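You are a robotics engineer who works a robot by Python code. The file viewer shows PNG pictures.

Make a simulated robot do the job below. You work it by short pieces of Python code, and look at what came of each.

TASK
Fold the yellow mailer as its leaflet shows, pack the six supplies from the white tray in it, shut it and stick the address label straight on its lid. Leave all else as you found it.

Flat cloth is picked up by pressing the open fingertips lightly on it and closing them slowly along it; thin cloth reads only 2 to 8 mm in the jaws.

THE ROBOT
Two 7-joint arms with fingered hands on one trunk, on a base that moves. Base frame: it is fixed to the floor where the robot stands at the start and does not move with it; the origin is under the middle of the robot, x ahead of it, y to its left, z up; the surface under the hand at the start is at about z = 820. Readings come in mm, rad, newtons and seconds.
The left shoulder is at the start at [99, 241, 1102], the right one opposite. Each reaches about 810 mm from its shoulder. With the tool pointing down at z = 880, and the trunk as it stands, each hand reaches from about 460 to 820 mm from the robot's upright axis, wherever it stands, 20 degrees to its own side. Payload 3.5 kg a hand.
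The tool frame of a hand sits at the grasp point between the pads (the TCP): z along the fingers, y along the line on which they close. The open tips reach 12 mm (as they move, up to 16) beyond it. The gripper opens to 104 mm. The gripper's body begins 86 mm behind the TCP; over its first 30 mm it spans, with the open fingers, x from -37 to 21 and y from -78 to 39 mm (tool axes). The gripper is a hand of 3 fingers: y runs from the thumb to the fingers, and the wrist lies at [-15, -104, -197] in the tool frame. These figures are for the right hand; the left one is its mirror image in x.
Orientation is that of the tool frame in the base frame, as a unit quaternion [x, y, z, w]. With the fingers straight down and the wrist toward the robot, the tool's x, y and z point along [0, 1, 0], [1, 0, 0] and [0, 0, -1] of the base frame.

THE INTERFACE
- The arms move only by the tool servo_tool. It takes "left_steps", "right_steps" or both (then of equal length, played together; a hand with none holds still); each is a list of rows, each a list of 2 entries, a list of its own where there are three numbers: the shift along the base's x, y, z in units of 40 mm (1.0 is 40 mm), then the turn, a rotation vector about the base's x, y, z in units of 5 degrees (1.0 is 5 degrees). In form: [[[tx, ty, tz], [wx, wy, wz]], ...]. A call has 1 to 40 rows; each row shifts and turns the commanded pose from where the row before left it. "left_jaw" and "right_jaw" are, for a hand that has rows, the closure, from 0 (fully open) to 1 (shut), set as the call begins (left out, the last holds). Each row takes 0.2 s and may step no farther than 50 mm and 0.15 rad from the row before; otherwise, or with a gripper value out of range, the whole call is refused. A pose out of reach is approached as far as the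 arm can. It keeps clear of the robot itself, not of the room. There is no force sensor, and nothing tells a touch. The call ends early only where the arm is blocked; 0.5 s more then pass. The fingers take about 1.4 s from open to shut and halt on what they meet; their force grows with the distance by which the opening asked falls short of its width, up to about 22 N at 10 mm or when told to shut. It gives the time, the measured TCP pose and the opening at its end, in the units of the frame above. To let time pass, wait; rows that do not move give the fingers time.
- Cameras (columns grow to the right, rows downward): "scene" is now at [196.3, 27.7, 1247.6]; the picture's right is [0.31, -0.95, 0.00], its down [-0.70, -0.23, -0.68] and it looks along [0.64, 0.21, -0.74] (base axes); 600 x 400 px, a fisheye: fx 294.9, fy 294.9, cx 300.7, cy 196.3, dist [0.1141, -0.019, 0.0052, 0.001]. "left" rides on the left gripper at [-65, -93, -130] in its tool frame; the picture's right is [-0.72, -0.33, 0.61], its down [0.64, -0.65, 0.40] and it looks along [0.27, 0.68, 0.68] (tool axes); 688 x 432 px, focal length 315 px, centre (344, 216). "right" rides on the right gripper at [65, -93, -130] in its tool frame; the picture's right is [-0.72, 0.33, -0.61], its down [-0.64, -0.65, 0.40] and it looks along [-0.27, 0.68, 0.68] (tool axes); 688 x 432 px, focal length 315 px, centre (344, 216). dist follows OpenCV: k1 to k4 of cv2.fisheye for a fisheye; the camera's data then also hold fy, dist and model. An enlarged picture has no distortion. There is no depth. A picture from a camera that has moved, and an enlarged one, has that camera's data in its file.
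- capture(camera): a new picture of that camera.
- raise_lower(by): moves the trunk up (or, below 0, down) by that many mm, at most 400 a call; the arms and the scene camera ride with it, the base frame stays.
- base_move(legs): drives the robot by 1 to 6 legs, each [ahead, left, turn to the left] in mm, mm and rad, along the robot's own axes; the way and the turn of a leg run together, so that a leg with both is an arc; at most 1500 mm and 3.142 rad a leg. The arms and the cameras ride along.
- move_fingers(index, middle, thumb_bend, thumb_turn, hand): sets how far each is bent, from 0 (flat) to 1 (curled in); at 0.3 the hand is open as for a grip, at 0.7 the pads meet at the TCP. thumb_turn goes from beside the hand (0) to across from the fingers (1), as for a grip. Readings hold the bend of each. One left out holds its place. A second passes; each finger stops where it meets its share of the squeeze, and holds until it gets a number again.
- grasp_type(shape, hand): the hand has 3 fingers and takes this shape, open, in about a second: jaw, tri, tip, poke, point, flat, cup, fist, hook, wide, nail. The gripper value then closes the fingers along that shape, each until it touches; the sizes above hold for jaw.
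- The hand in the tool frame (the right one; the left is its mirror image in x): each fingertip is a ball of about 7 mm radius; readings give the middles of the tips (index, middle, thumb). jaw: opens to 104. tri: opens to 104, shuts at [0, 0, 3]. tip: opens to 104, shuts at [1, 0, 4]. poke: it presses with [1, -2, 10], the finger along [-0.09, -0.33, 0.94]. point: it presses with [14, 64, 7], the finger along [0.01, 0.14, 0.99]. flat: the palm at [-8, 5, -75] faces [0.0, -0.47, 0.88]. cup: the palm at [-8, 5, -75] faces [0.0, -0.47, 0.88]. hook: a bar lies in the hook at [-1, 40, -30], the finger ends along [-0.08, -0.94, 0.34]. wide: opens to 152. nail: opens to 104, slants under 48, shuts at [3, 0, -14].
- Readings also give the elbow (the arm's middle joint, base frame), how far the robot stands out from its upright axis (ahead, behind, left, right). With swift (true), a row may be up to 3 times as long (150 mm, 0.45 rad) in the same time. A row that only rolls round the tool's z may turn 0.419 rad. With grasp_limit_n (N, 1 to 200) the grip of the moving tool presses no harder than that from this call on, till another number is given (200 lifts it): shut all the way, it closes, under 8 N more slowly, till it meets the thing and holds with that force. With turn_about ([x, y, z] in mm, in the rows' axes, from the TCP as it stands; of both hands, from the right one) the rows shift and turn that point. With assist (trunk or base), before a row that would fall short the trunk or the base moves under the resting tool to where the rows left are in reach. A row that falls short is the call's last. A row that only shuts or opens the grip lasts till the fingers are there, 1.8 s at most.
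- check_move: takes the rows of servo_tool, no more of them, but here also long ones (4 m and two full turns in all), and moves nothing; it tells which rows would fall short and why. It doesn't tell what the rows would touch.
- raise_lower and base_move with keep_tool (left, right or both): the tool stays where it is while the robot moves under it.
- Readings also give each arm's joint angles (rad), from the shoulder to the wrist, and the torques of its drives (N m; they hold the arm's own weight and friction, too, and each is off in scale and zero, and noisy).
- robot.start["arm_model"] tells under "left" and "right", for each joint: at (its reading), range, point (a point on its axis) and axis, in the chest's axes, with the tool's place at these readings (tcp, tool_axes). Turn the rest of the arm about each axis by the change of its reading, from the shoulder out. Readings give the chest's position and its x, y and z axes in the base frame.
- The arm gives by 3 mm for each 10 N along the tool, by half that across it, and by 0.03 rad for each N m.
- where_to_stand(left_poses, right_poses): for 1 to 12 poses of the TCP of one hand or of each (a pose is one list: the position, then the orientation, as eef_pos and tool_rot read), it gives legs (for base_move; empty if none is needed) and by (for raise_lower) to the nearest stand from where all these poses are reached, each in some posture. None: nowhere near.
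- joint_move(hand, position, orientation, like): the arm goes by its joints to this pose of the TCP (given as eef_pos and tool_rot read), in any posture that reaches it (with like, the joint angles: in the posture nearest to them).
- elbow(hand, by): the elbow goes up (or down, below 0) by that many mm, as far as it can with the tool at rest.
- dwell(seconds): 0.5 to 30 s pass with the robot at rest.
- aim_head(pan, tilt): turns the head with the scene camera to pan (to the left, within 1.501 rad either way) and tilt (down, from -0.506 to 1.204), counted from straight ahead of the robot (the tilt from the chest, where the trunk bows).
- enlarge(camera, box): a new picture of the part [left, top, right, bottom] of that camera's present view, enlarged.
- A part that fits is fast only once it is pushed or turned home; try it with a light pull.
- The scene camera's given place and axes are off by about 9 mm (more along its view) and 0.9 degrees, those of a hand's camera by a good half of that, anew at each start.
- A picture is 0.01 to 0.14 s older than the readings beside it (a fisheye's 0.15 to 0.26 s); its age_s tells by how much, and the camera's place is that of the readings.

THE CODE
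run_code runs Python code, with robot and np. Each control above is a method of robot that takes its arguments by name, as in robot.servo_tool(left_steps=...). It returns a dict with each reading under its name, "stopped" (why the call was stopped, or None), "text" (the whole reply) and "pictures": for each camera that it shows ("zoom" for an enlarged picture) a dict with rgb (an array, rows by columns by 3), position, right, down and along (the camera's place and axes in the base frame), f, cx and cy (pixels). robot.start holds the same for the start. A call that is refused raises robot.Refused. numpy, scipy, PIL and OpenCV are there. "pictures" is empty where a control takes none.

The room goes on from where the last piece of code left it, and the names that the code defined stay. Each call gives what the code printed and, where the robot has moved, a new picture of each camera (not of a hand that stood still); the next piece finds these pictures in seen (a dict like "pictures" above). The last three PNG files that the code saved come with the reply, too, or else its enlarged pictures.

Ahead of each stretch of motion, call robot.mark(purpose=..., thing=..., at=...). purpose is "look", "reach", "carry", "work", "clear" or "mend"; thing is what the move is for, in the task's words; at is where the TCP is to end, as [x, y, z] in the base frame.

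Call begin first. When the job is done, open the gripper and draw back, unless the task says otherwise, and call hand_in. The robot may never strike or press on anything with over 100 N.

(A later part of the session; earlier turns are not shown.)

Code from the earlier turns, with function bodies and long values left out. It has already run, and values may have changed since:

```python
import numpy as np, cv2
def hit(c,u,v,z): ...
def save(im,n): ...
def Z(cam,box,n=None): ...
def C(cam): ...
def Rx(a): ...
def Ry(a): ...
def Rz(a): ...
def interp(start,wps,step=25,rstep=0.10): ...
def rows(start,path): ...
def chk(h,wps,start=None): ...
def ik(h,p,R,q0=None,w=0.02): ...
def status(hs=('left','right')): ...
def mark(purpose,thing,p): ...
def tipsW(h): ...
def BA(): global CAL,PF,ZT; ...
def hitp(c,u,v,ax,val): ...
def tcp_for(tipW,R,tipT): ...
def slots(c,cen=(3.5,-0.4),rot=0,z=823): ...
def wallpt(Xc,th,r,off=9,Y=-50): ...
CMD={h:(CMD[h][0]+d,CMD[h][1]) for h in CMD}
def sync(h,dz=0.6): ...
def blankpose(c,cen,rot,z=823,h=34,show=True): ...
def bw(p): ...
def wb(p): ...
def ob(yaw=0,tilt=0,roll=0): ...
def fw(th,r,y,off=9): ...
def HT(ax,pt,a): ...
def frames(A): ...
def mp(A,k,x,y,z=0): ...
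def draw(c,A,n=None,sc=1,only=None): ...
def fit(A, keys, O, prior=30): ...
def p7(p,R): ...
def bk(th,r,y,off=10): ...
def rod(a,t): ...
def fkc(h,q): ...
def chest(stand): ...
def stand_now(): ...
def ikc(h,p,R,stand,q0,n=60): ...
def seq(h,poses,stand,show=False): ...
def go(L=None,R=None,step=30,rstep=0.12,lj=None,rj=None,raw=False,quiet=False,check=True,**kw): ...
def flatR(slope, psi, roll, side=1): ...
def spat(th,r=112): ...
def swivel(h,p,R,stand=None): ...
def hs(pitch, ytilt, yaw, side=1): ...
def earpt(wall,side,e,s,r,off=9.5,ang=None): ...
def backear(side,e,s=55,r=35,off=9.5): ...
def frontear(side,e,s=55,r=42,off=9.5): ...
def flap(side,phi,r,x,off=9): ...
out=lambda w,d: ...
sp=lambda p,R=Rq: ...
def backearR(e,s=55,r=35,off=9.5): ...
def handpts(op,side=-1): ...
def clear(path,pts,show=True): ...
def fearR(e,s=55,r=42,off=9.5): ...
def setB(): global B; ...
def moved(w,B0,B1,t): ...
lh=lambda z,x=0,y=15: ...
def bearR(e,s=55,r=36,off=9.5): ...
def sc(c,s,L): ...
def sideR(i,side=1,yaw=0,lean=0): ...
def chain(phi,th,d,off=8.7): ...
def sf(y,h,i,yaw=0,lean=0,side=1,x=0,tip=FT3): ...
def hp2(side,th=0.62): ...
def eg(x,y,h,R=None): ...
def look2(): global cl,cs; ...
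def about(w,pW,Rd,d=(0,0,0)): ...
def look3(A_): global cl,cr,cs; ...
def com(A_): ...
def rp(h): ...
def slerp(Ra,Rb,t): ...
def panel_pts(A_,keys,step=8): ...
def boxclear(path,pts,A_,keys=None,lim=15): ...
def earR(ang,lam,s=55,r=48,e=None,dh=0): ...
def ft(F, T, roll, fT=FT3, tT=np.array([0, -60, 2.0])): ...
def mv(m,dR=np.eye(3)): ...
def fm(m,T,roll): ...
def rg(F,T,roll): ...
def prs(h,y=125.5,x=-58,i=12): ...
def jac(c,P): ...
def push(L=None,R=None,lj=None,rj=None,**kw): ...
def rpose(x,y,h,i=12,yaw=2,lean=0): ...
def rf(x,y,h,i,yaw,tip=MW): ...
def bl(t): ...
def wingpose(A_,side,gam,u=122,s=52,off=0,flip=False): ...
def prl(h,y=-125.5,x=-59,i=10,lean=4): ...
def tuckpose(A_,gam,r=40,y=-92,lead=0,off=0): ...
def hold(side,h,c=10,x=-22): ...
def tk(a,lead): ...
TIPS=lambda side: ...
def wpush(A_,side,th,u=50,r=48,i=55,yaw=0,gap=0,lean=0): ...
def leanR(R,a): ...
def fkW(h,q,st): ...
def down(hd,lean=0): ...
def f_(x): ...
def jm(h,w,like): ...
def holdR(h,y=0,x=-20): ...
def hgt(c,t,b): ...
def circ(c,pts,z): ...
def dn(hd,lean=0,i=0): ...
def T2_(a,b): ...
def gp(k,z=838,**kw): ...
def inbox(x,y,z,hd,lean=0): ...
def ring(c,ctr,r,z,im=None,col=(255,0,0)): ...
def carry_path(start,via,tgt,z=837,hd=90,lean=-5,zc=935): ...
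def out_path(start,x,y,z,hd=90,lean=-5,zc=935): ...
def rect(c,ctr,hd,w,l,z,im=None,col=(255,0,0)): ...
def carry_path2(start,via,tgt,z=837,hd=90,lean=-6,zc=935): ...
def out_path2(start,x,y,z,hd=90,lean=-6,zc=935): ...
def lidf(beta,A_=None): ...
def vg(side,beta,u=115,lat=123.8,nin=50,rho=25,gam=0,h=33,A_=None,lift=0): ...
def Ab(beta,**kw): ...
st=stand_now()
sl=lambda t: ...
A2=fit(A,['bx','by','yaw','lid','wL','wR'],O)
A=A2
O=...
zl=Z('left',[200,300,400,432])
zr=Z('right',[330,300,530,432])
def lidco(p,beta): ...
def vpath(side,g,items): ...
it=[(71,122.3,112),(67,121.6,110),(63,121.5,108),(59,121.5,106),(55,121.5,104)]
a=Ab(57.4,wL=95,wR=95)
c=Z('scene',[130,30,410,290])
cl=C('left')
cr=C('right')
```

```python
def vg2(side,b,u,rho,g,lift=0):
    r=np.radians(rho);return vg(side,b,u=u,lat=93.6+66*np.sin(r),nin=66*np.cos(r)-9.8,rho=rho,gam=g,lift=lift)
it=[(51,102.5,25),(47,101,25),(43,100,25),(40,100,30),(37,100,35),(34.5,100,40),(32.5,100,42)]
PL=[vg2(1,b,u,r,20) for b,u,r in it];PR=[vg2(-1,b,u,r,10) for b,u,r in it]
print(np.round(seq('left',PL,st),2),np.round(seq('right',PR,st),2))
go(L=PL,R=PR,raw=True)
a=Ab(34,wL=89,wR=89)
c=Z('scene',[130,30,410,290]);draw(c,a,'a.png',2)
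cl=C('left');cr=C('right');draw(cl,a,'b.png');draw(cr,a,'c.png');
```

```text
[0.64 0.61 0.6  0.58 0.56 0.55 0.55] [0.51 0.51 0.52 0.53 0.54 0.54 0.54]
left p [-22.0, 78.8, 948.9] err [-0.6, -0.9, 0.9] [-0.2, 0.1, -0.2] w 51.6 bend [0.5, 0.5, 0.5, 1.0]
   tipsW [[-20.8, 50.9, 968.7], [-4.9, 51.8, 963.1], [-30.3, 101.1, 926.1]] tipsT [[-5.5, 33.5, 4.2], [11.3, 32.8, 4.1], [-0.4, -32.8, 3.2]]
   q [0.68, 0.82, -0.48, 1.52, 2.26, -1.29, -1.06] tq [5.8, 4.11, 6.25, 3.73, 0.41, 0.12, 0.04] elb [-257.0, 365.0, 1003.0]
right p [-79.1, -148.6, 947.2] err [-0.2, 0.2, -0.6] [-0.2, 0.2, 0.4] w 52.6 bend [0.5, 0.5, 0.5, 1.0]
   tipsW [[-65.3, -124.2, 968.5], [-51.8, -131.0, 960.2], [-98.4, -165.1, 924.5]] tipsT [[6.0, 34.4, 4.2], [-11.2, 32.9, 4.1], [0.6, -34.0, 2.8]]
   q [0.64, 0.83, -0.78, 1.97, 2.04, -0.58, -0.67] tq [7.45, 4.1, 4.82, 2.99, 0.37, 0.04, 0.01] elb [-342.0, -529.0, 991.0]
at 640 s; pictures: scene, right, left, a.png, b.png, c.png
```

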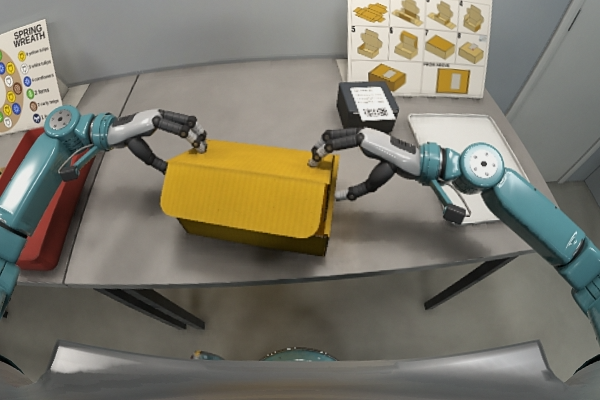

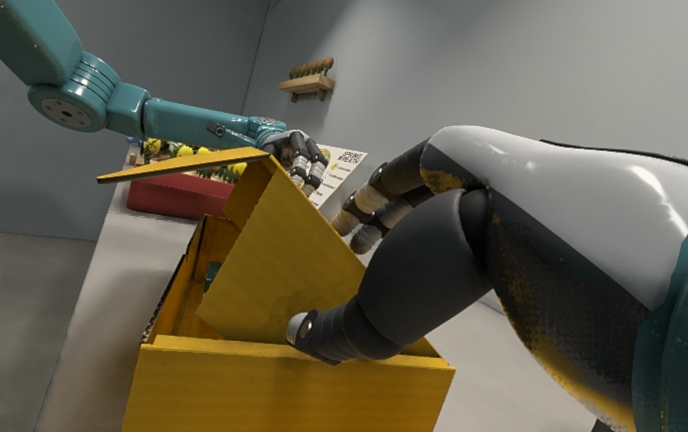

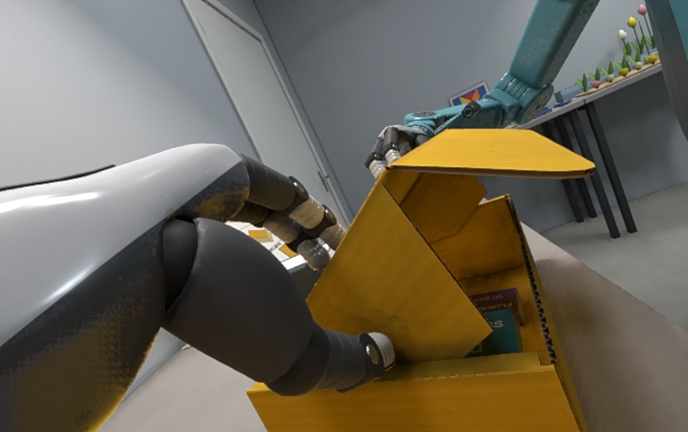

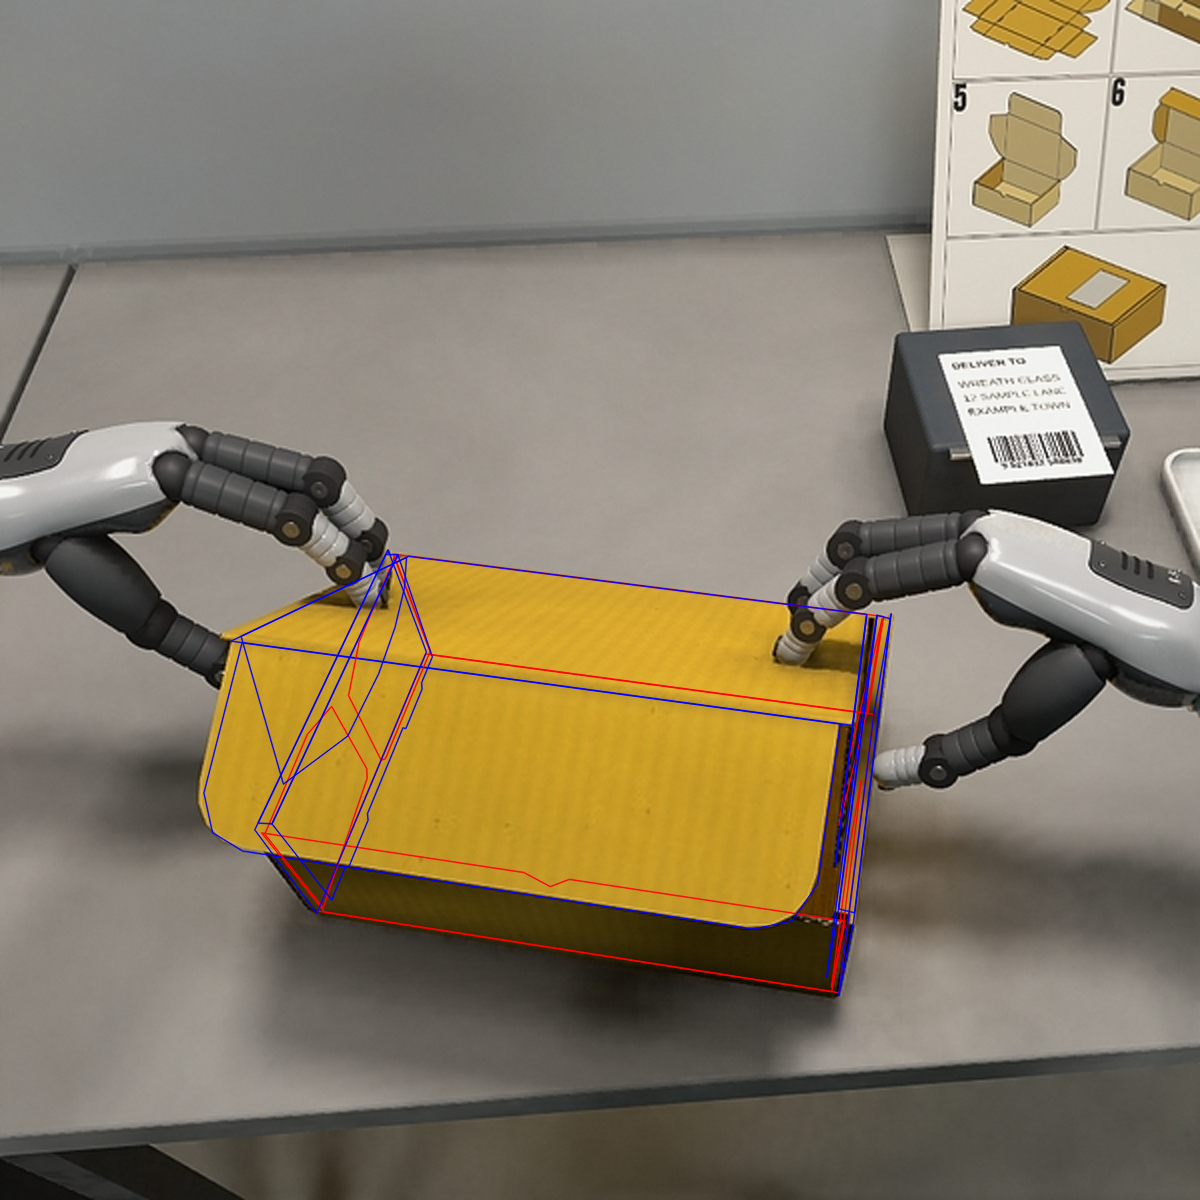

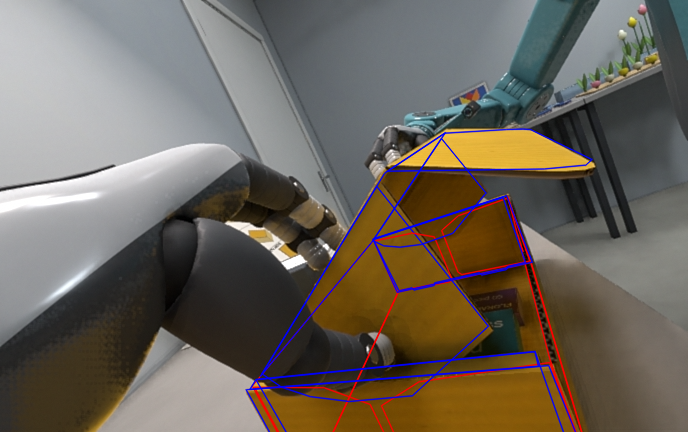

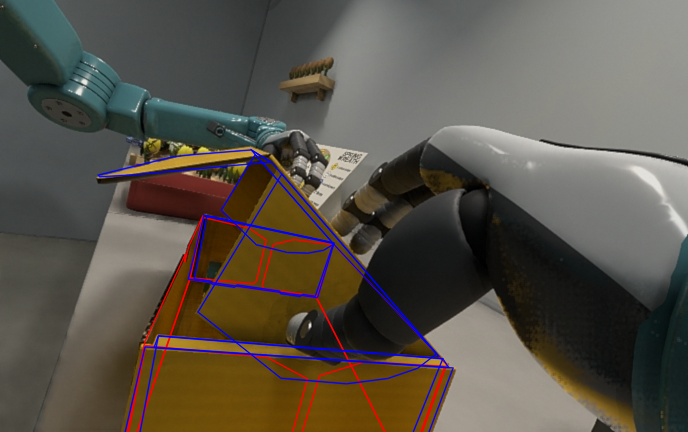

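```python
A.update(lid=180-A['b']-34,wL=89,wR=89)
def bridge(beta=34,u=58,yi=-12,dy=58,gap=1.0,dz=0,dx=0,zi=895.5,roll=0):
    O,d,n,y=lidf(beta);Ob=wb(O);b=np.radians(beta)
    th=np.array([Ob[0]-u*np.cos(b)+7.5*np.sin(b),yi+dy,Ob[2]+u*np.sin(b)+7.5*np.cos(b)])
    ix=np.array([Ob[0]+8.5+gap,yi,zi])
    v=bw(ix)-bw(th);D=np.linalg.norm(v);e=v/D
    z=np.array([0,0,-1.]);z=z-e*(z@e);z/=np.linalg.norm(z)
    R=np.stack([np.cross(e,z),e,z],1)@Ry(roll)@Rz(-np.degrees(np.arcsin(6/D)))
    h=np.sqrt(D*D-36)/2
    p=bw(th)-R@[0,-h,3.]+Rz(A['yaw'])@[dx,0,dz]
    return (p,R),2*h-14
for roll in (0,-12,12):
    br,op=bridge(roll=roll);print(op,[wb(br[0]+br[1]@np.array(v)).round(1) for v in ([-6,op/2+7,3.7],[11,op/2+7,3.7],[0,-op/2-7,3],[15,-104,-197])])
    p0,R0=CMD['left']
    w=[(p0+Rz(A['yaw'])@[8,6,24],slerp(R0,br[1],0.08)),(0.5*(p0+br[0])+[8,10,55],slerp(R0,br[1],0.55)),(br[0]+Rz(A['yaw'])@[12,4,34],br[1]),(br[0]+Rz(A['yaw'])@[5,0,9],br[1]),br]
    PL=interp(CMD['left'],w,35,0.14)
    boxclear(PL[:-1],handpts(op,1),A,lim=12);print(np.round(seq('left',PL,st),2))
    boxclear([bridge(roll=roll,dz=-30)[0]],{k:v for k,v in handpts(op,1).items() if k not in('th','idx')},Ab(0,tuck=90),lim=20)
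```

```text
77.91775266173175 [array([ 92.6, -11.7, 894.9]), array([104.4,   0.5, 895.5]), array([ 39.4,  46. , 943.1]), array([  83.6,   14.5, 1144.8])]
12 {'b': (5, 'idx', 11), 'lid': (5, 'idx', 11), 'wL': (6, 'th', 3)}
[0.59 0.64 0.69 0.72 0.73 0.73 0.73 0.71 0.68 0.64 0.59 0.61 0.62]
1 {'b': (10, 'pip', 0), 'lid': (13, 'pip', 0)}
77.91775266173175 [array([ 92.5, -11.8, 894.9]), array([102.8,   1.4, 892.5]), array([ 39.4,  46. , 943.1]), array([ 111.7,   45.1, 1139. ])]
12 {'b': (5, 'idx', 11), 'lid': (5, 'idx', 11), 'wL': (5, 'th', 3)}
[0.59 0.63 0.67 0.69 0.7  0.7  0.69 0.68 0.65 0.61 0.56 0.59 0.6 ]
1 {'b': (10, 'mid', 0), 'lid': (13, 'ip', 0)}
77.91775266173175 [array([ 92.7, -11.6, 894.9]), array([105.5,  -1. , 898.5]), array([ 39.4,  46. , 943.1]), array([  52.1,  -13. , 1143. ])]
12 {'b': (5, 'idx', 11), 'lid': (5, 'idx', 11), 'wL': (6, 'th', 3)}
[0.6  0.66 0.71 0.75 0.74 0.74 0.75 0.73 0.7  0.65 0.6  0.62 0.62]
1 {'b': (5, 'pip', 0), 'lid': (8, 'pip', 0)}
at 640 s; pictures: none, as the robot has not moved
```

```python
br,op=bridge()
w=[(p0+Rz(A['yaw'])@[8,12,28],slerp(R0,br[1],0.1)),(0.5*(p0+br[0])+[8,22,62],slerp(R0,br[1],0.55)),(br[0]+Rz(A['yaw'])@[14,4,34],br[1]),(br[0]+Rz(A['yaw'])@[7,0,10],br[1])]
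PL=interp(CMD['left'],w,35,0.14)
boxclear(PL,handpts(op,1),A,lim=15)
mark('reach','mailer lid',br[0])
go(L=PL,raw=True,lj=1-op/104)
print([wb(np.array(t)).round(1) for t in tipsW('left')])
c=Z('scene',[130,30,410,290]);draw(c,A,'a.png',1)
cl=C('left');cr=C('right');draw(cl,A,'b.png');draw(cr,A,'c.png');
```

```text
12 {'b': (7, 'idx', 11), 'lid': (7, 'idx', 11)}
left p [35.8, -38.1, 932.7] err [-0.7, -0.2, 0.7] [0.2, -0.2, -0.3] w 78.1 bend [0.4, 0.4, 0.4, 0.99]
   tipsW [[50.7, -72.2, 904.8], [65.5, -64.5, 906.2], [13.6, -3.1, 953.7]] tipsT [[-6.0, 45.9, 4.6], [10.7, 46.5, 3.4], [0.0, -46.3, 3.4]]
   q [1.5, 0.23, -1.26, 1.28, 1.24, -1.64, 0.04] tq [9.79, -0.38, 7.39, 2.29, 0.08, 0.25, 0.04] elb [-108.0, 185.0, 1113.0]
[array([ 98.5, -11.7, 904.8]), array([111. ,  -0.6, 906.2]), array([ 45.5,  46. , 953.7])]
at 643 s; pictures: scene, left, a.png, b.png, c.png
```

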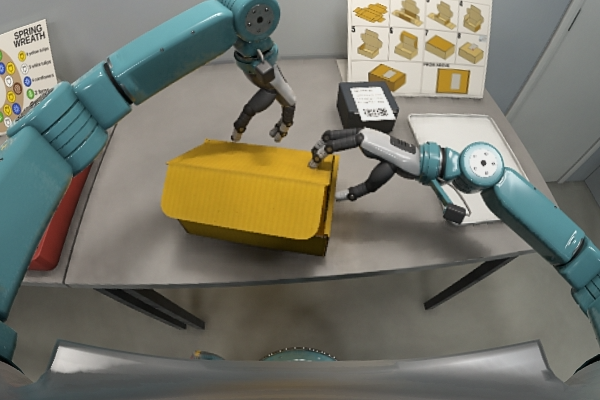

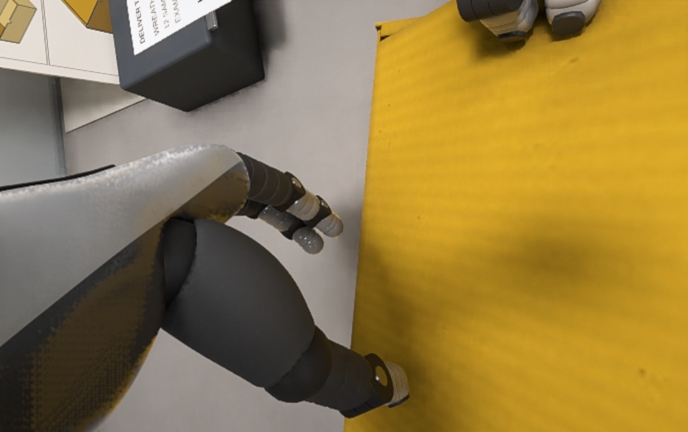

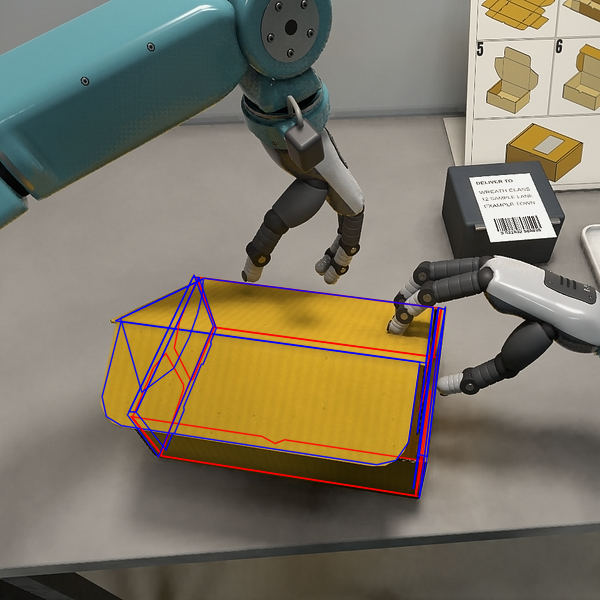

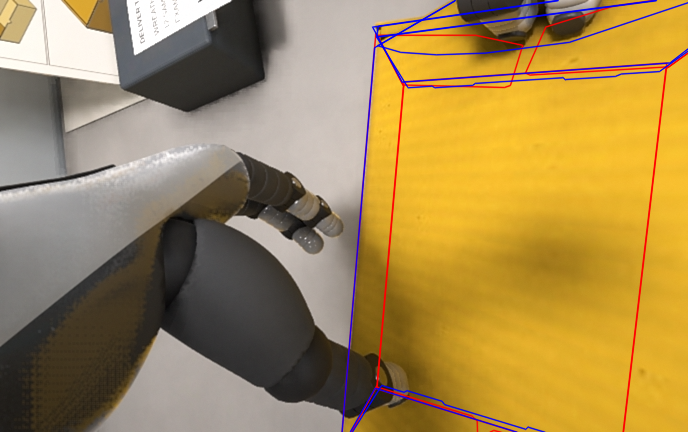

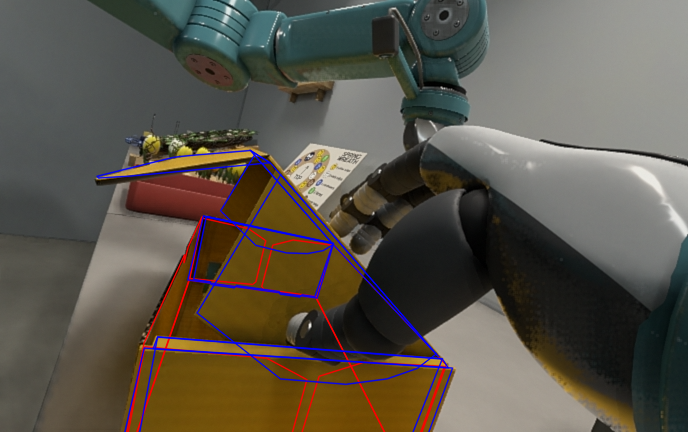

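```python
e=[wb(hit(cl,u,v,904.5)).round(1) for u,v in [(360,230),(372,100),(351,340)]];print(e)
br,op=bridge(gap=-0.5)
go(L=[(br[0]+Rz(A['yaw'])@[3,0,3],br[1]),br],raw=True)
print([wb(np.array(t)).round(1) for t in tipsW('left')])
def tk(beta,t,r,y=-15,lean=-20,hd=90,off=9.0,i=0):
    # right middle fingertip against the tuck flap
    a=Ab(beta,tuck=t);c_=mp(a,'tuck',331+r,y,-off);R=dn(hd+A['yaw'],lean,i)
    return (c_-R@np.array([-10.5,1,3.5]),R)
a=Ab(34,tuck=56);print(wb(mp(a,'tuck',331+55,0,-9)),wb(mp(a,'tuck',331+55,0,0)))
for lean,i in ((-10,0),(-20,0),(-15,20),(-15,35)):
    P=[tk(34,t,56,lean=lean,i=i) for t in (45,56,70,85,100,107)]
    print(lean,i,np.round(seq('right',interp(CMD['right'],P[:1],45,0.14)+P,st),2))
    seq('right',P[-1:],st,True)
```

```text
[array([ 82.8, -10.7, 904.5]), array([ 82.2, -88.7, 904.5]), array([ 82.6,  57.1, 904.5])]
left p [29.2, -35.3, 921.7] err [0.2, 0.8, -0.3] [-0.1, 0.2, 0.1] w 78.1 bend [0.4, 0.4, 0.4, 0.99]
   tipsW [[43.6, -69.5, 893.7], [58.5, -61.9, 894.9], [7.5, -0.2, 942.9]] tipsT [[-6.0, 45.9, 4.6], [10.7, 46.5, 3.4], [0.0, -46.3, 3.4]]
   q [1.47, 0.25, -1.27, 1.32, 1.24, -1.64, 0.05] tq [9.95, -1.07, 7.0, 1.92, 0.17, 0.15, 0.05] elb [-107.0, 189.0, 1106.0]
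[array([ 90.9, -10.9, 893.7]), array([103.5,   0.1, 894.9]), array([ 38.9,  47.4, 942.9])]
[-107.      0.    983.95] [-103.63    0.    975.6 ]
-10 0 [0.45 0.37 0.31 0.26 0.23 0.23 0.25 0.29 0.29 0.29 0.3  0.32 0.35 0.37]
right [1.52, 0.31, -1.49, 2.14, 1.0, -1.16, 0.41] 0.0 0.37 wrist [-176.0, -127.0, 1144.0] elb [-159.0, -405.0, 1115.0] 326
-20 0 [0.44 0.34 0.27 0.21 0.17 0.16 0.17 0.21 0.21 0.21 0.22 0.24 0.27 0.29]
right [1.5, 0.27, -1.53, 2.22, 0.78, -1.28, 0.48] 0.0 0.29 wrist [-209.0, -118.0, 1136.0] elb [-157.0, -392.0, 1109.0] 292
-15 20 [0.45 0.38 0.32 0.28 0.27 0.27 0.3  0.35 0.43 0.4  0.4  0.4  0.4  0.41 0.43 0.44]
right [1.79, 0.04, -1.66, 1.94, 1.22, -1.34, 0.52] 0.0 0.44 wrist [-180.0, -48.0, 1164.0] elb [-141.0, -324.0, 1191.0] 317
-15 35 [0.46 0.4  0.35 0.32 0.31 0.32 0.35 0.4  0.47 0.48 0.35 0.22 0.22 0.21 0.22 0.23 0.24 0.25]
right [1.87, -0.16, -1.72, 1.69, 1.44, -1.47, 0.45] 0.0 0.25 wrist [-166.0, 9.0, 1164.0] elb [-147.0, -266.0, 1211.0] 340
at 644 s; pictures: scene, left
```

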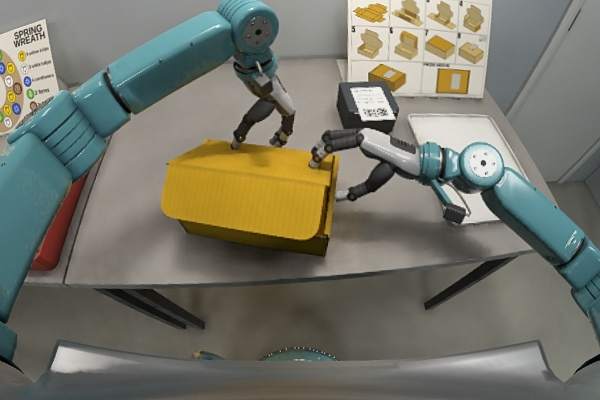

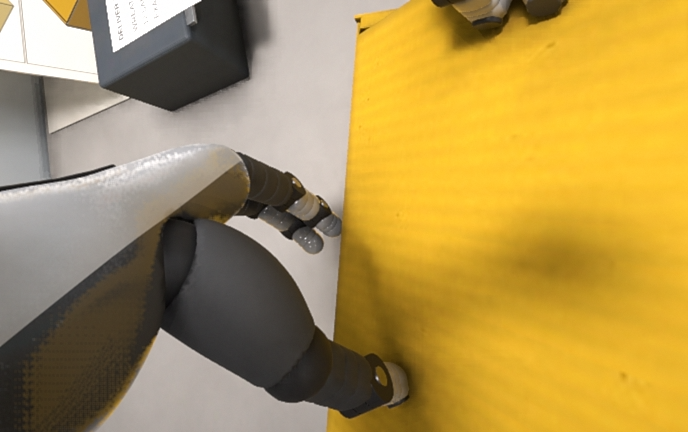

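```python
pts0=handpts(0,-1);pts0['th']=(np.array([0,-4,2.]),8);pts0['idx']=(np.array([6,1,3.7]),8);pts0['mid']=(np.array([-10.5,1,3.5]),8)
def tk(beta,t,r,y=-15,lean=-10,hd=90,off=8.5,i=0):
    a=Ab(beta,tuck=t);T=frames(a)['tuck'];c_=(T@[331+r,y,-off,1])[:3];R=dn(hd+A['yaw'],lean,i)
    return (c_-R@np.array([-10.5,1,3.5]),R)
def bodyclr(P,a):
    PP=np.vstack(list(panel_pts(a,['tuck','lid','f','sR','oR']).values()));o={}
    for n,(v,rad) in pts0.items():
        q=P[0]+P[1]@v;o[n]=round(np.sqrt(((PP-q)**2).sum(1).min())-rad-1.5)
    return {k:v for k,v in o.items() if v<12}
for y in (-10,):
  for hd,lean,i in ((90,-10,-15),(90,-15,-25),(80,-5,-25),(90,-10,-35),(80,-10,-35)):
    P=[tk(34,t,54,lean=lean,i=i,hd=hd,y=y) for t in (45,56,70,85,100,107)]
    print(y,hd,lean,i,np.round(seq('right',interp(CMD['right'],P[:1],45,0.14)+P,st),2))
    print('  ',bodyclr(P[1],Ab(34,tuck=56)),bodyclr(P[-1],Ab(34,tuck=107)),bodyclr(P[-1],Ab(21,tuck=107)), (P[-1][0]+P[-1][1]@[-15,-104,-197]).round())
```

```text
-10 90 -10 -15 [0.43 0.34 0.26 0.2  0.17 0.17 0.17 0.18 0.2  0.23 0.26 0.28]
   {'idx': 2, 'mid': -1, 'th': 2} {'mid': -1, 'th': 9} {'mid': -4, 'th': 7, 'ip': 8} [-180. -170. 1112.]
-10 90 -15 -25 [0.43 0.34 0.25 0.18 0.13 0.09 0.09 0.11 0.13 0.16 0.21 0.23]
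   {'idx': 1, 'mid': -1, 'th': 0, 'ip': 7} {'mid': -1, 'th': 8, 'ip': 11} {'mid': -4, 'th': 7, 'ip': 8} [-193. -194. 1081.]
-10 80 -5 -25 [0.4  0.28 0.18 0.11 0.08 0.08 0.09 0.12 0.15 0.19 0.21]
   {'idx': 4, 'mid': -1, 'th': 2, 'ip': 11} {'mid': -1, 'th': 10} {'mid': -4, 'th': 8, 'ip': 11} [-199. -188. 1084.]
-10 90 -10 -35 [0.43 0.33 0.24 0.17 0.12 0.12 0.13 0.16 0.21 0.25 0.27]
   {'idx': 2, 'mid': -1, 'th': 0, 'ip': 4} {'mid': -1, 'th': 8, 'ip': 9, 'thenar': 10, 'flange': 11} {'mid': -4, 'th': 7, 'ip': 6, 'thenar': 4} [-181. -219. 1050.]
-10 80 -10 -35 [0.4  0.28 0.17 0.09 0.04 0.04 0.05 0.08 0.12 0.17 0.19]
   {'idx': 3, 'mid': -1, 'th': 0, 'ip': 6} {'mid': -1, 'th': 9} {'mid': -4, 'th': 7, 'ip': 11} [-213. -205. 1050.]
at 644 s; pictures: none, as the robot has not moved
```

```python
MID=np.array([-11.2,32.9,4.1])
def tk(beta,t,r,y=-2,lean=-10,hd=90,off=8.5,i=0):
    a=Ab(beta,tuck=t);T=frames(a)['tuck'];c_=(T@[331+r,y,-off,1])[:3];R=dn(hd+A['yaw'],lean,i)
    return (c_-R@MID,R)
p0,R0=CMD['right'];t0=tk(34,44,54)
w=[(p0+Rz(A['yaw'])@[4,-10,28],slerp(R0,t0[1],0.1)),(p0+Rz(A['yaw'])@[-30,18,72],slerp(R0,t0[1],0.5)),(t0[0]+Rz(A['yaw'])@[12,-25,22],slerp(R0,t0[1],0.92)),t0]
PR=interp(CMD['right'],w,35,0.14)
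boxclear(PR,handpts(52,-1),A,lim=15);print(np.round(seq('right',PR,st),2))
```

```text
10 {'lid': (3, 'th', 4), 'tuck': (4, 'th', 4), 'wR': (6, 'th', 3)}
[0.48 0.39 0.33 0.28 0.23 0.2  0.18 0.17 0.2  0.23]
at 644 s; pictures: none, as the robot has not moved
```

```python
w=[(p0+Rz(A['yaw'])@[4,-12,32],slerp(R0,t0[1],0.1)),(p0+Rz(A['yaw'])@[-18,-2,82],slerp(R0,t0[1],0.5)),(t0[0]+Rz(A['yaw'])@[16,-48,32],slerp(R0,t0[1],0.9)),t0]
PR=interp(CMD['right'],w,38,0.14)
boxclear(PR,handpts(52,-1),A,lim=15);print(np.round(seq('right',PR,st),2))
mark('reach','tuck flap',tk(34,56,54)[0])
go(R=PR,raw=True)
c=Z('scene',[130,30,410,290]);draw(c,A,'a.png',1)
cl=C('left');cr=C('right');draw(cl,A,'b.png');draw(cr,A,'c.png');
```

```text
9 {'tuck': (10, 'mid', 8)}
[0.47 0.4  0.34 0.3  0.22 0.16 0.13 0.17 0.23]
right p [-167.2, -40.7, 997.4] err [-1.3, 0.5, 0.1] [-0.3, 0.2, 0.0] w 52.1 bend [0.5, 0.5, 0.5, 1.0]
   tipsW [[-163.9, -8.0, 992.6], [-147.7, -11.7, 995.1], [-175.6, -73.6, 994.7]] tipsT [[5.6, 32.5, 3.7], [-11.2, 32.9, 4.1], [0.6, -34.0, 2.8]]
   q [1.52, 0.3, -1.32, 2.29, 1.1, -1.36, 0.48] tq [10.44, -0.37, 5.64, 0.61, -0.37, 0.58, 0.1] elb [-159.0, -400.0, 1122.0]
at 646 s; pictures: scene, right, a.png, b.png, c.png
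```

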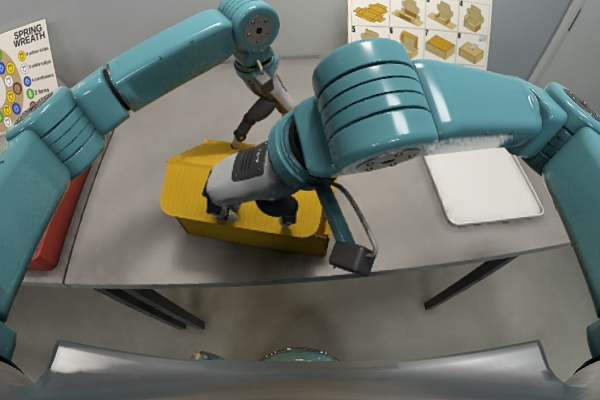

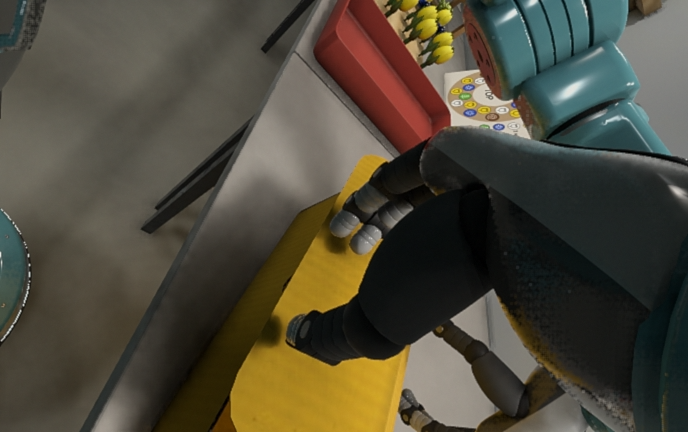

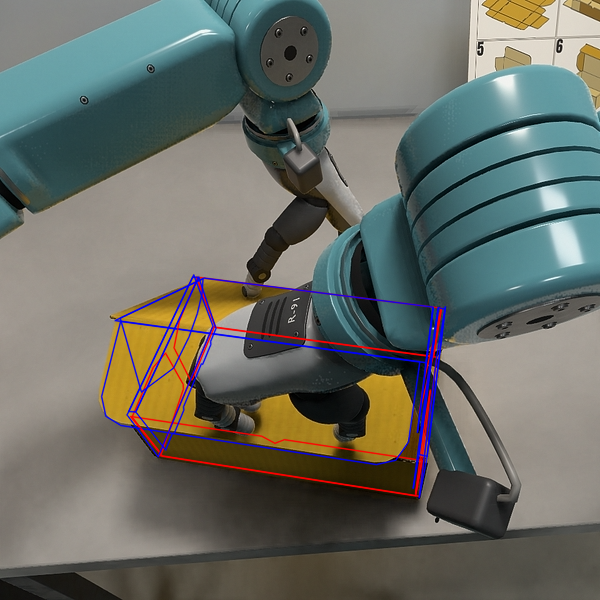

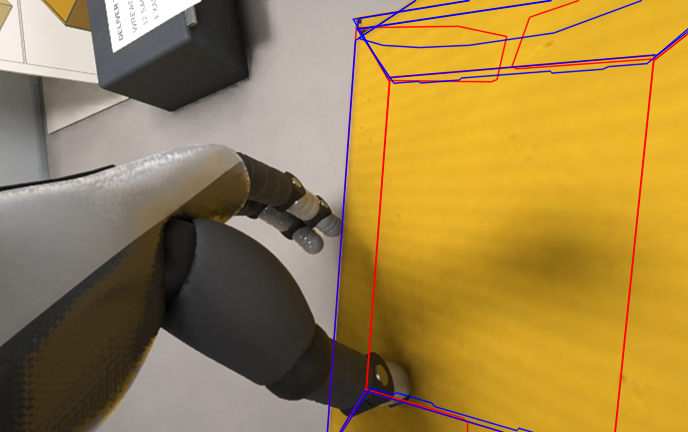

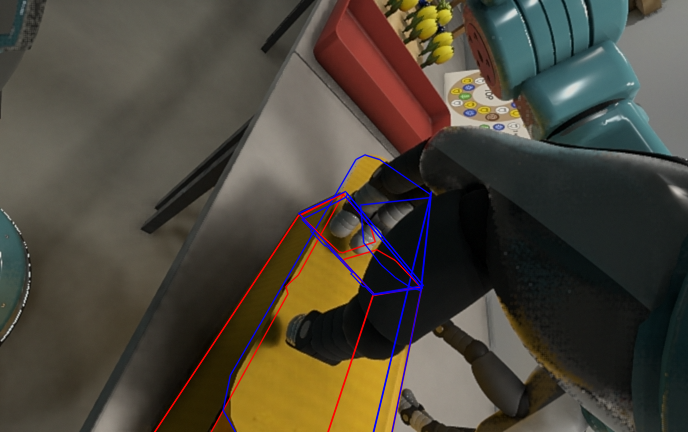

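```python
mark('work','tuck flap',tk(34.5,107,52)[0])
PR=[tk(34.5,t,r) for t,r in [(52,59),(59,61),(66,60),(73,59),(80,58),(87,57),(94,56)]]
print(np.round(seq('right',PR,st),2))
go(R=PR,raw=True)
a=Ab(34.5,tuck=94)
c=Z('scene',[130,30,410,290]);draw(c,a,'a.png',1)
cl=C('left');cr=C('right');draw(cl,a,'b.png');draw(cr,a,'c.png');
```

```text
[0.22 0.22 0.23 0.24 0.25 0.26 0.28]
right p [-148.8, -45.7, 956.3] err [-2.1, 0.3, 0.8] [-0.3, 0.2, 0.2] w 52.0 bend [0.5, 0.5, 0.5, 1.0]
   tipsW [[-145.7, -13.0, 951.5], [-129.5, -16.6, 954.0], [-157.2, -78.6, 953.6]] tipsT [[5.6, 32.5, 3.7], [-11.2, 32.9, 4.1], [0.6, -34.0, 2.8]]
   q [1.44, 0.35, -1.4, 2.24, 1.0, -1.27, 0.4] tq [10.65, 1.11, 5.37, 0.32, -0.64, 0.04, 0.06] elb [-168.0, -412.0, 1097.0]
at 648 s; pictures: scene, right, a.png, b.png, c.png
```

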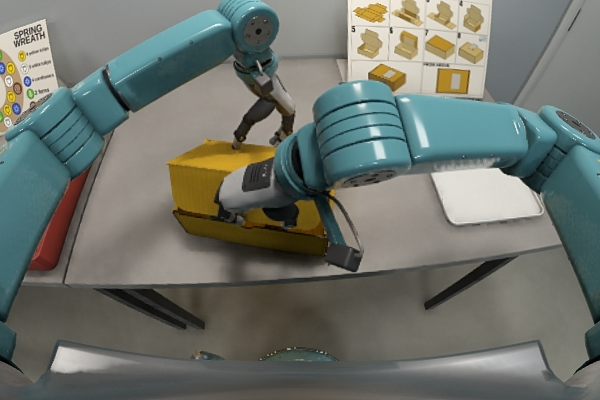

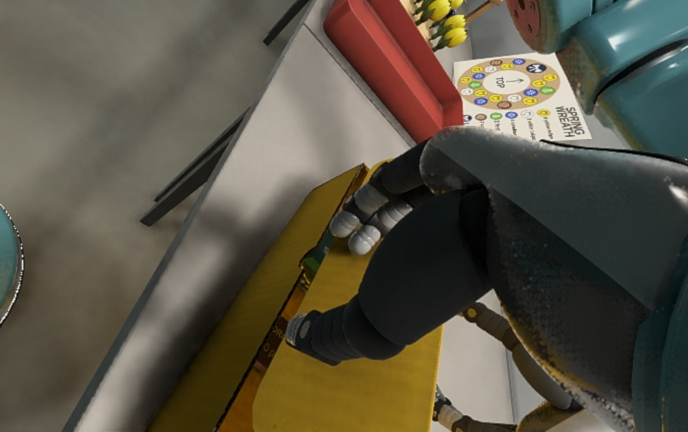

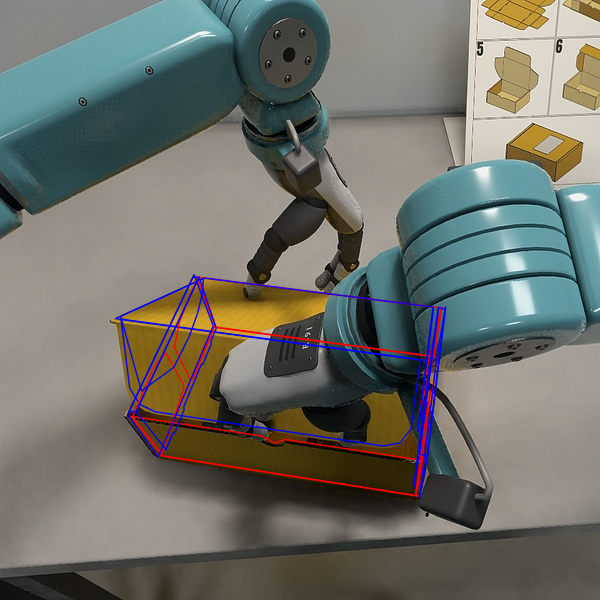

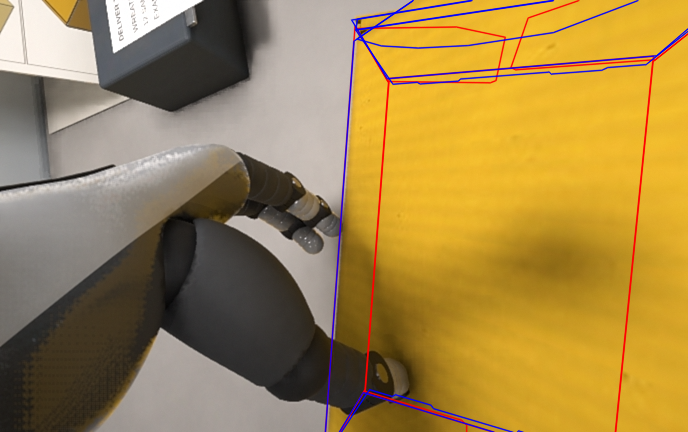

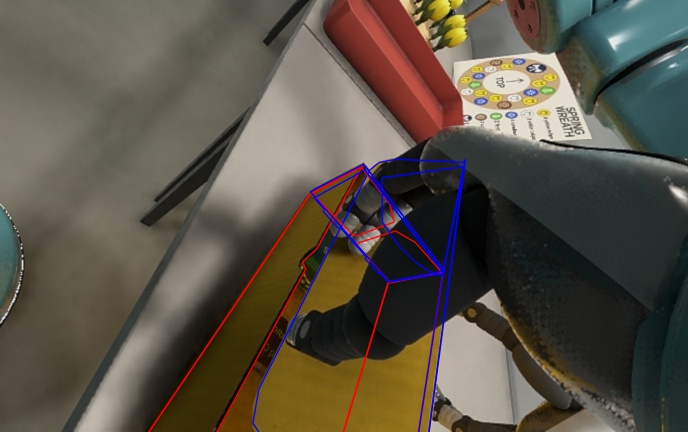

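```python
def lth(b): 
    f=lambda b:45.1*np.tan(np.radians(b))+7.5/np.cos(np.radians(b))
    return (br[0]+[0,0,f(b)-f(34)],br[1])
it=[(34,100,55),(33.3,105,54),(32.2,108.5,53),(31,110,52)]
go(L=[lth(b) for b,t,r in it],R=[tk(b,t,r) for b,t,r in it],raw=True)
a=Ab(31,tuck=107)
c=Z('scene',[140,130,340,270]);draw(c,a,'a.png',2)
cr=C('right');draw(cr,a,'c.png');
```

```text
left p [28.8, -36.8, 920.5] err [-0.2, -0.8, 2.1] [-0.2, 0.2, 0.1] w 78.0 bend [0.4, 0.4, 0.4, 0.99]
   tipsW [[43.2, -71.1, 892.5], [58.1, -63.5, 893.8], [7.6, -1.4, 942.5]] tipsT [[-6.0, 45.9, 4.6], [10.7, 46.5, 3.4], [0.6, -46.7, 2.7]]
   q [1.48, 0.25, -1.29, 1.32, 1.25, -1.62, 0.06] tq [9.11, -0.79, 6.12, 1.76, 0.15, 0.05, 0.03] elb [-107.0, 188.0, 1113.0]
right p [-137.3, -48.3, 943.3] err [-2.3, 0.7, 1.7] [-0.3, 0.2, 0.1] w 52.5 bend [0.5, 0.5, 0.5, 1.0]
   tipsW [[-134.1, -15.6, 938.5], [-117.6, -18.1, 941.1], [-145.7, -81.2, 940.6]] tipsT [[5.6, 32.5, 3.7], [-11.2, 34.1, 4.0], [0.6, -34.0, 2.8]]
   q [1.42, 0.37, -1.41, 2.2, 0.99, -1.23, 0.35] tq [10.71, 1.15, 5.42, 0.0, -0.75, 0.16, 0.0] elb [-172.0, -419.0, 1090.0]
at 649 s; pictures: scene, right, a.png, c.png
```

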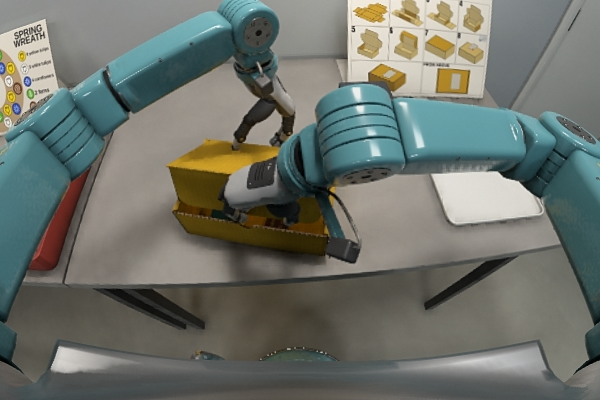

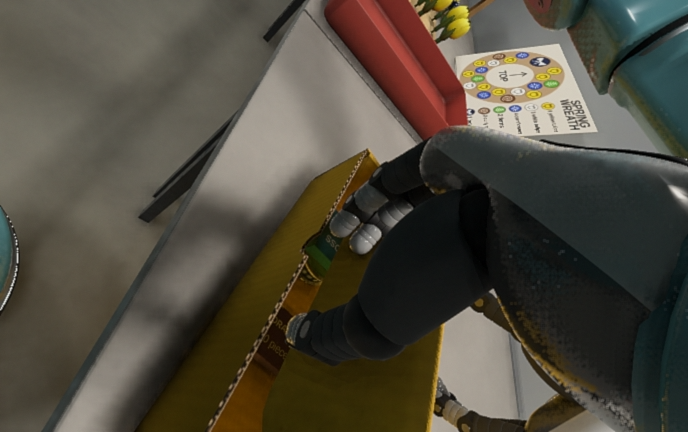

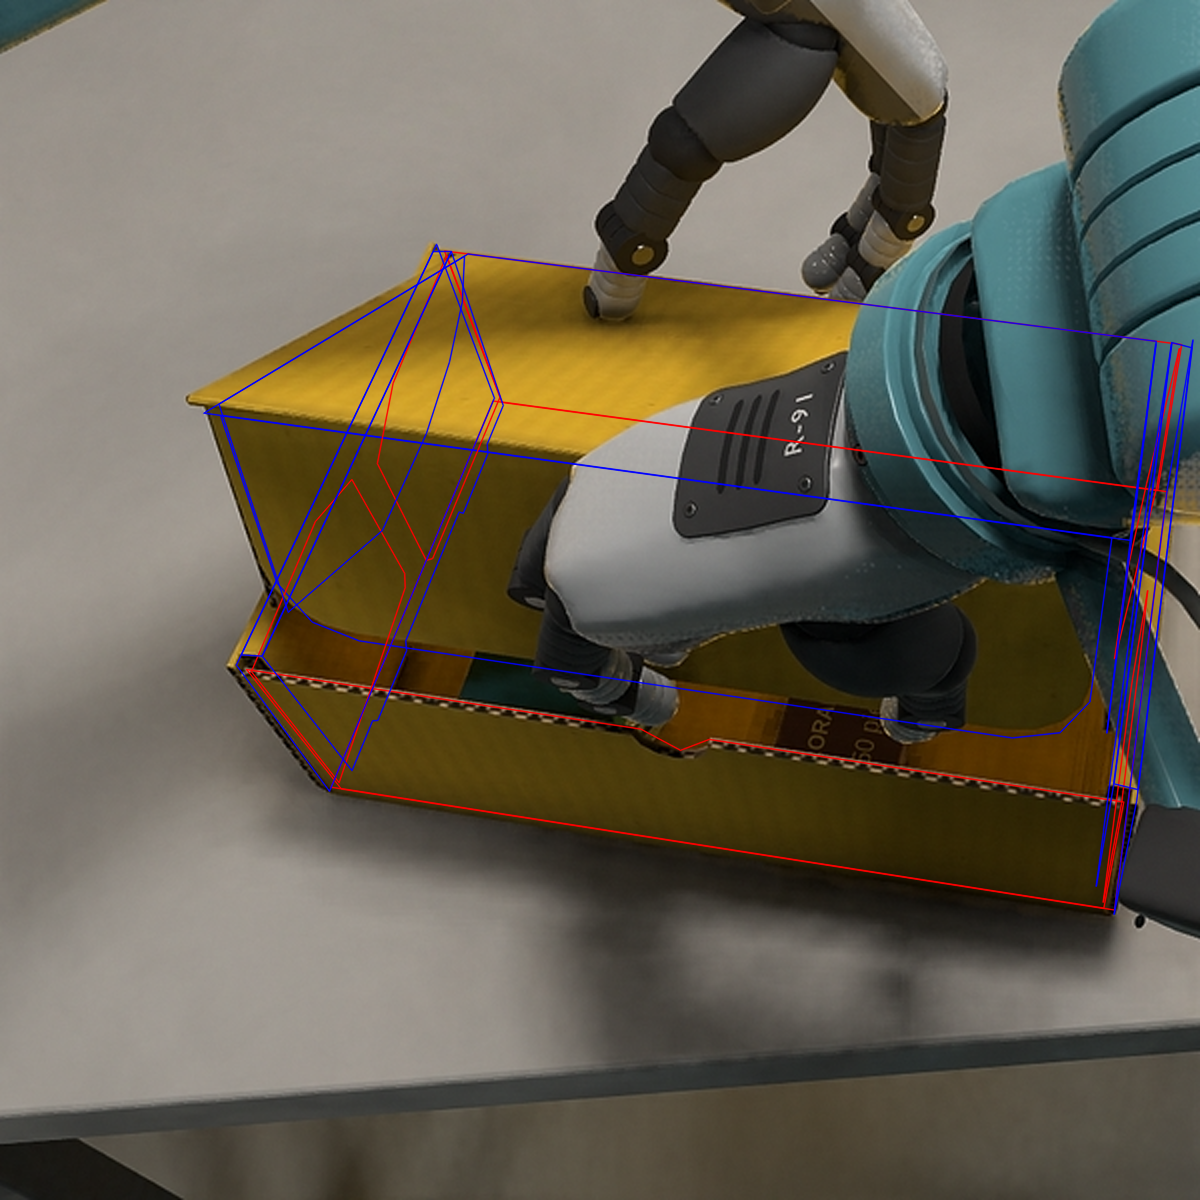

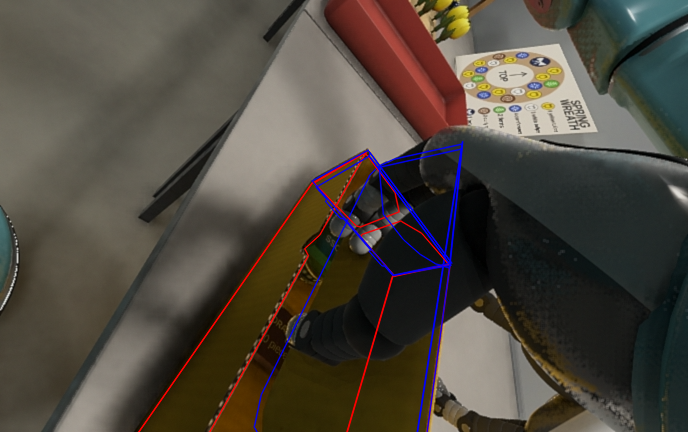

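```python
it=[(29,109.5,52),(27,109,52),(25,108.5,50),(23,107.5,46),(21,106,41),(19,104,36)]
PR=[tk(b,t,r) for b,t,r in it];print([wb(p+R@np.array([5.6,32.5,3.7])).round() for p,R in PR])
go(L=[lth(b-1) for b,t,r in it],R=PR,raw=True)
a=Ab(20,tuck=102)
c=Z('scene',[140,130,340,270]);draw(c,a,'a.png',2)
cr=C('right');draw(cr,a,'c.png');
```

```text
[array([-94.,  -2., 932.]), array([-95.,  -2., 926.]), array([-96.,  -2., 923.]), array([-97.,  -2., 921.]), array([-98.,  -2., 921.]), array([-100.,   -2.,  920.])]
left p [28.1, -36.5, 908.7] err [-0.8, -0.5, 3.6] [0.5, 0.4, 0.0] w 78.5 bend [0.4, 0.4, 0.4, 0.99]
   tipsW [[42.5, -70.4, 880.3], [57.4, -62.9, 881.5], [5.1, 1.4, 934.6]] tipsT [[-6.0, 45.9, 4.6], [10.7, 46.5, 3.4], [0.5, -51.3, 1.6]]
   q [1.47, 0.24, -1.31, 1.3, 1.24, -1.61, 0.05] tq [7.52, -0.23, 4.46, 1.4, -0.06, 0.55, 0.03] elb [-110.0, 187.0, 1108.0]
right p [-144.7, -48.4, 925.4] err [-2.1, -1.4, 0.5] [-0.4, 0.2, 0.2] w 52.7 bend [0.5, 0.5, 0.5, 1.0]
   tipsW [[-141.6, -15.7, 920.5], [-125.6, -18.8, 923.3], [-153.1, -81.4, 922.8]] tipsT [[5.6, 32.5, 3.7], [-10.9, 33.4, 3.8], [0.6, -34.0, 2.8]]
   q [1.39, 0.37, -1.46, 2.21, 0.93, -1.21, 0.37] tq [11.68, 0.24, 6.5, 0.41, -0.72, 0.27, 0.01] elb [-175.0, -420.0, 1081.0]
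at 651 s; pictures: scene, right, left, a.png, c.png
```

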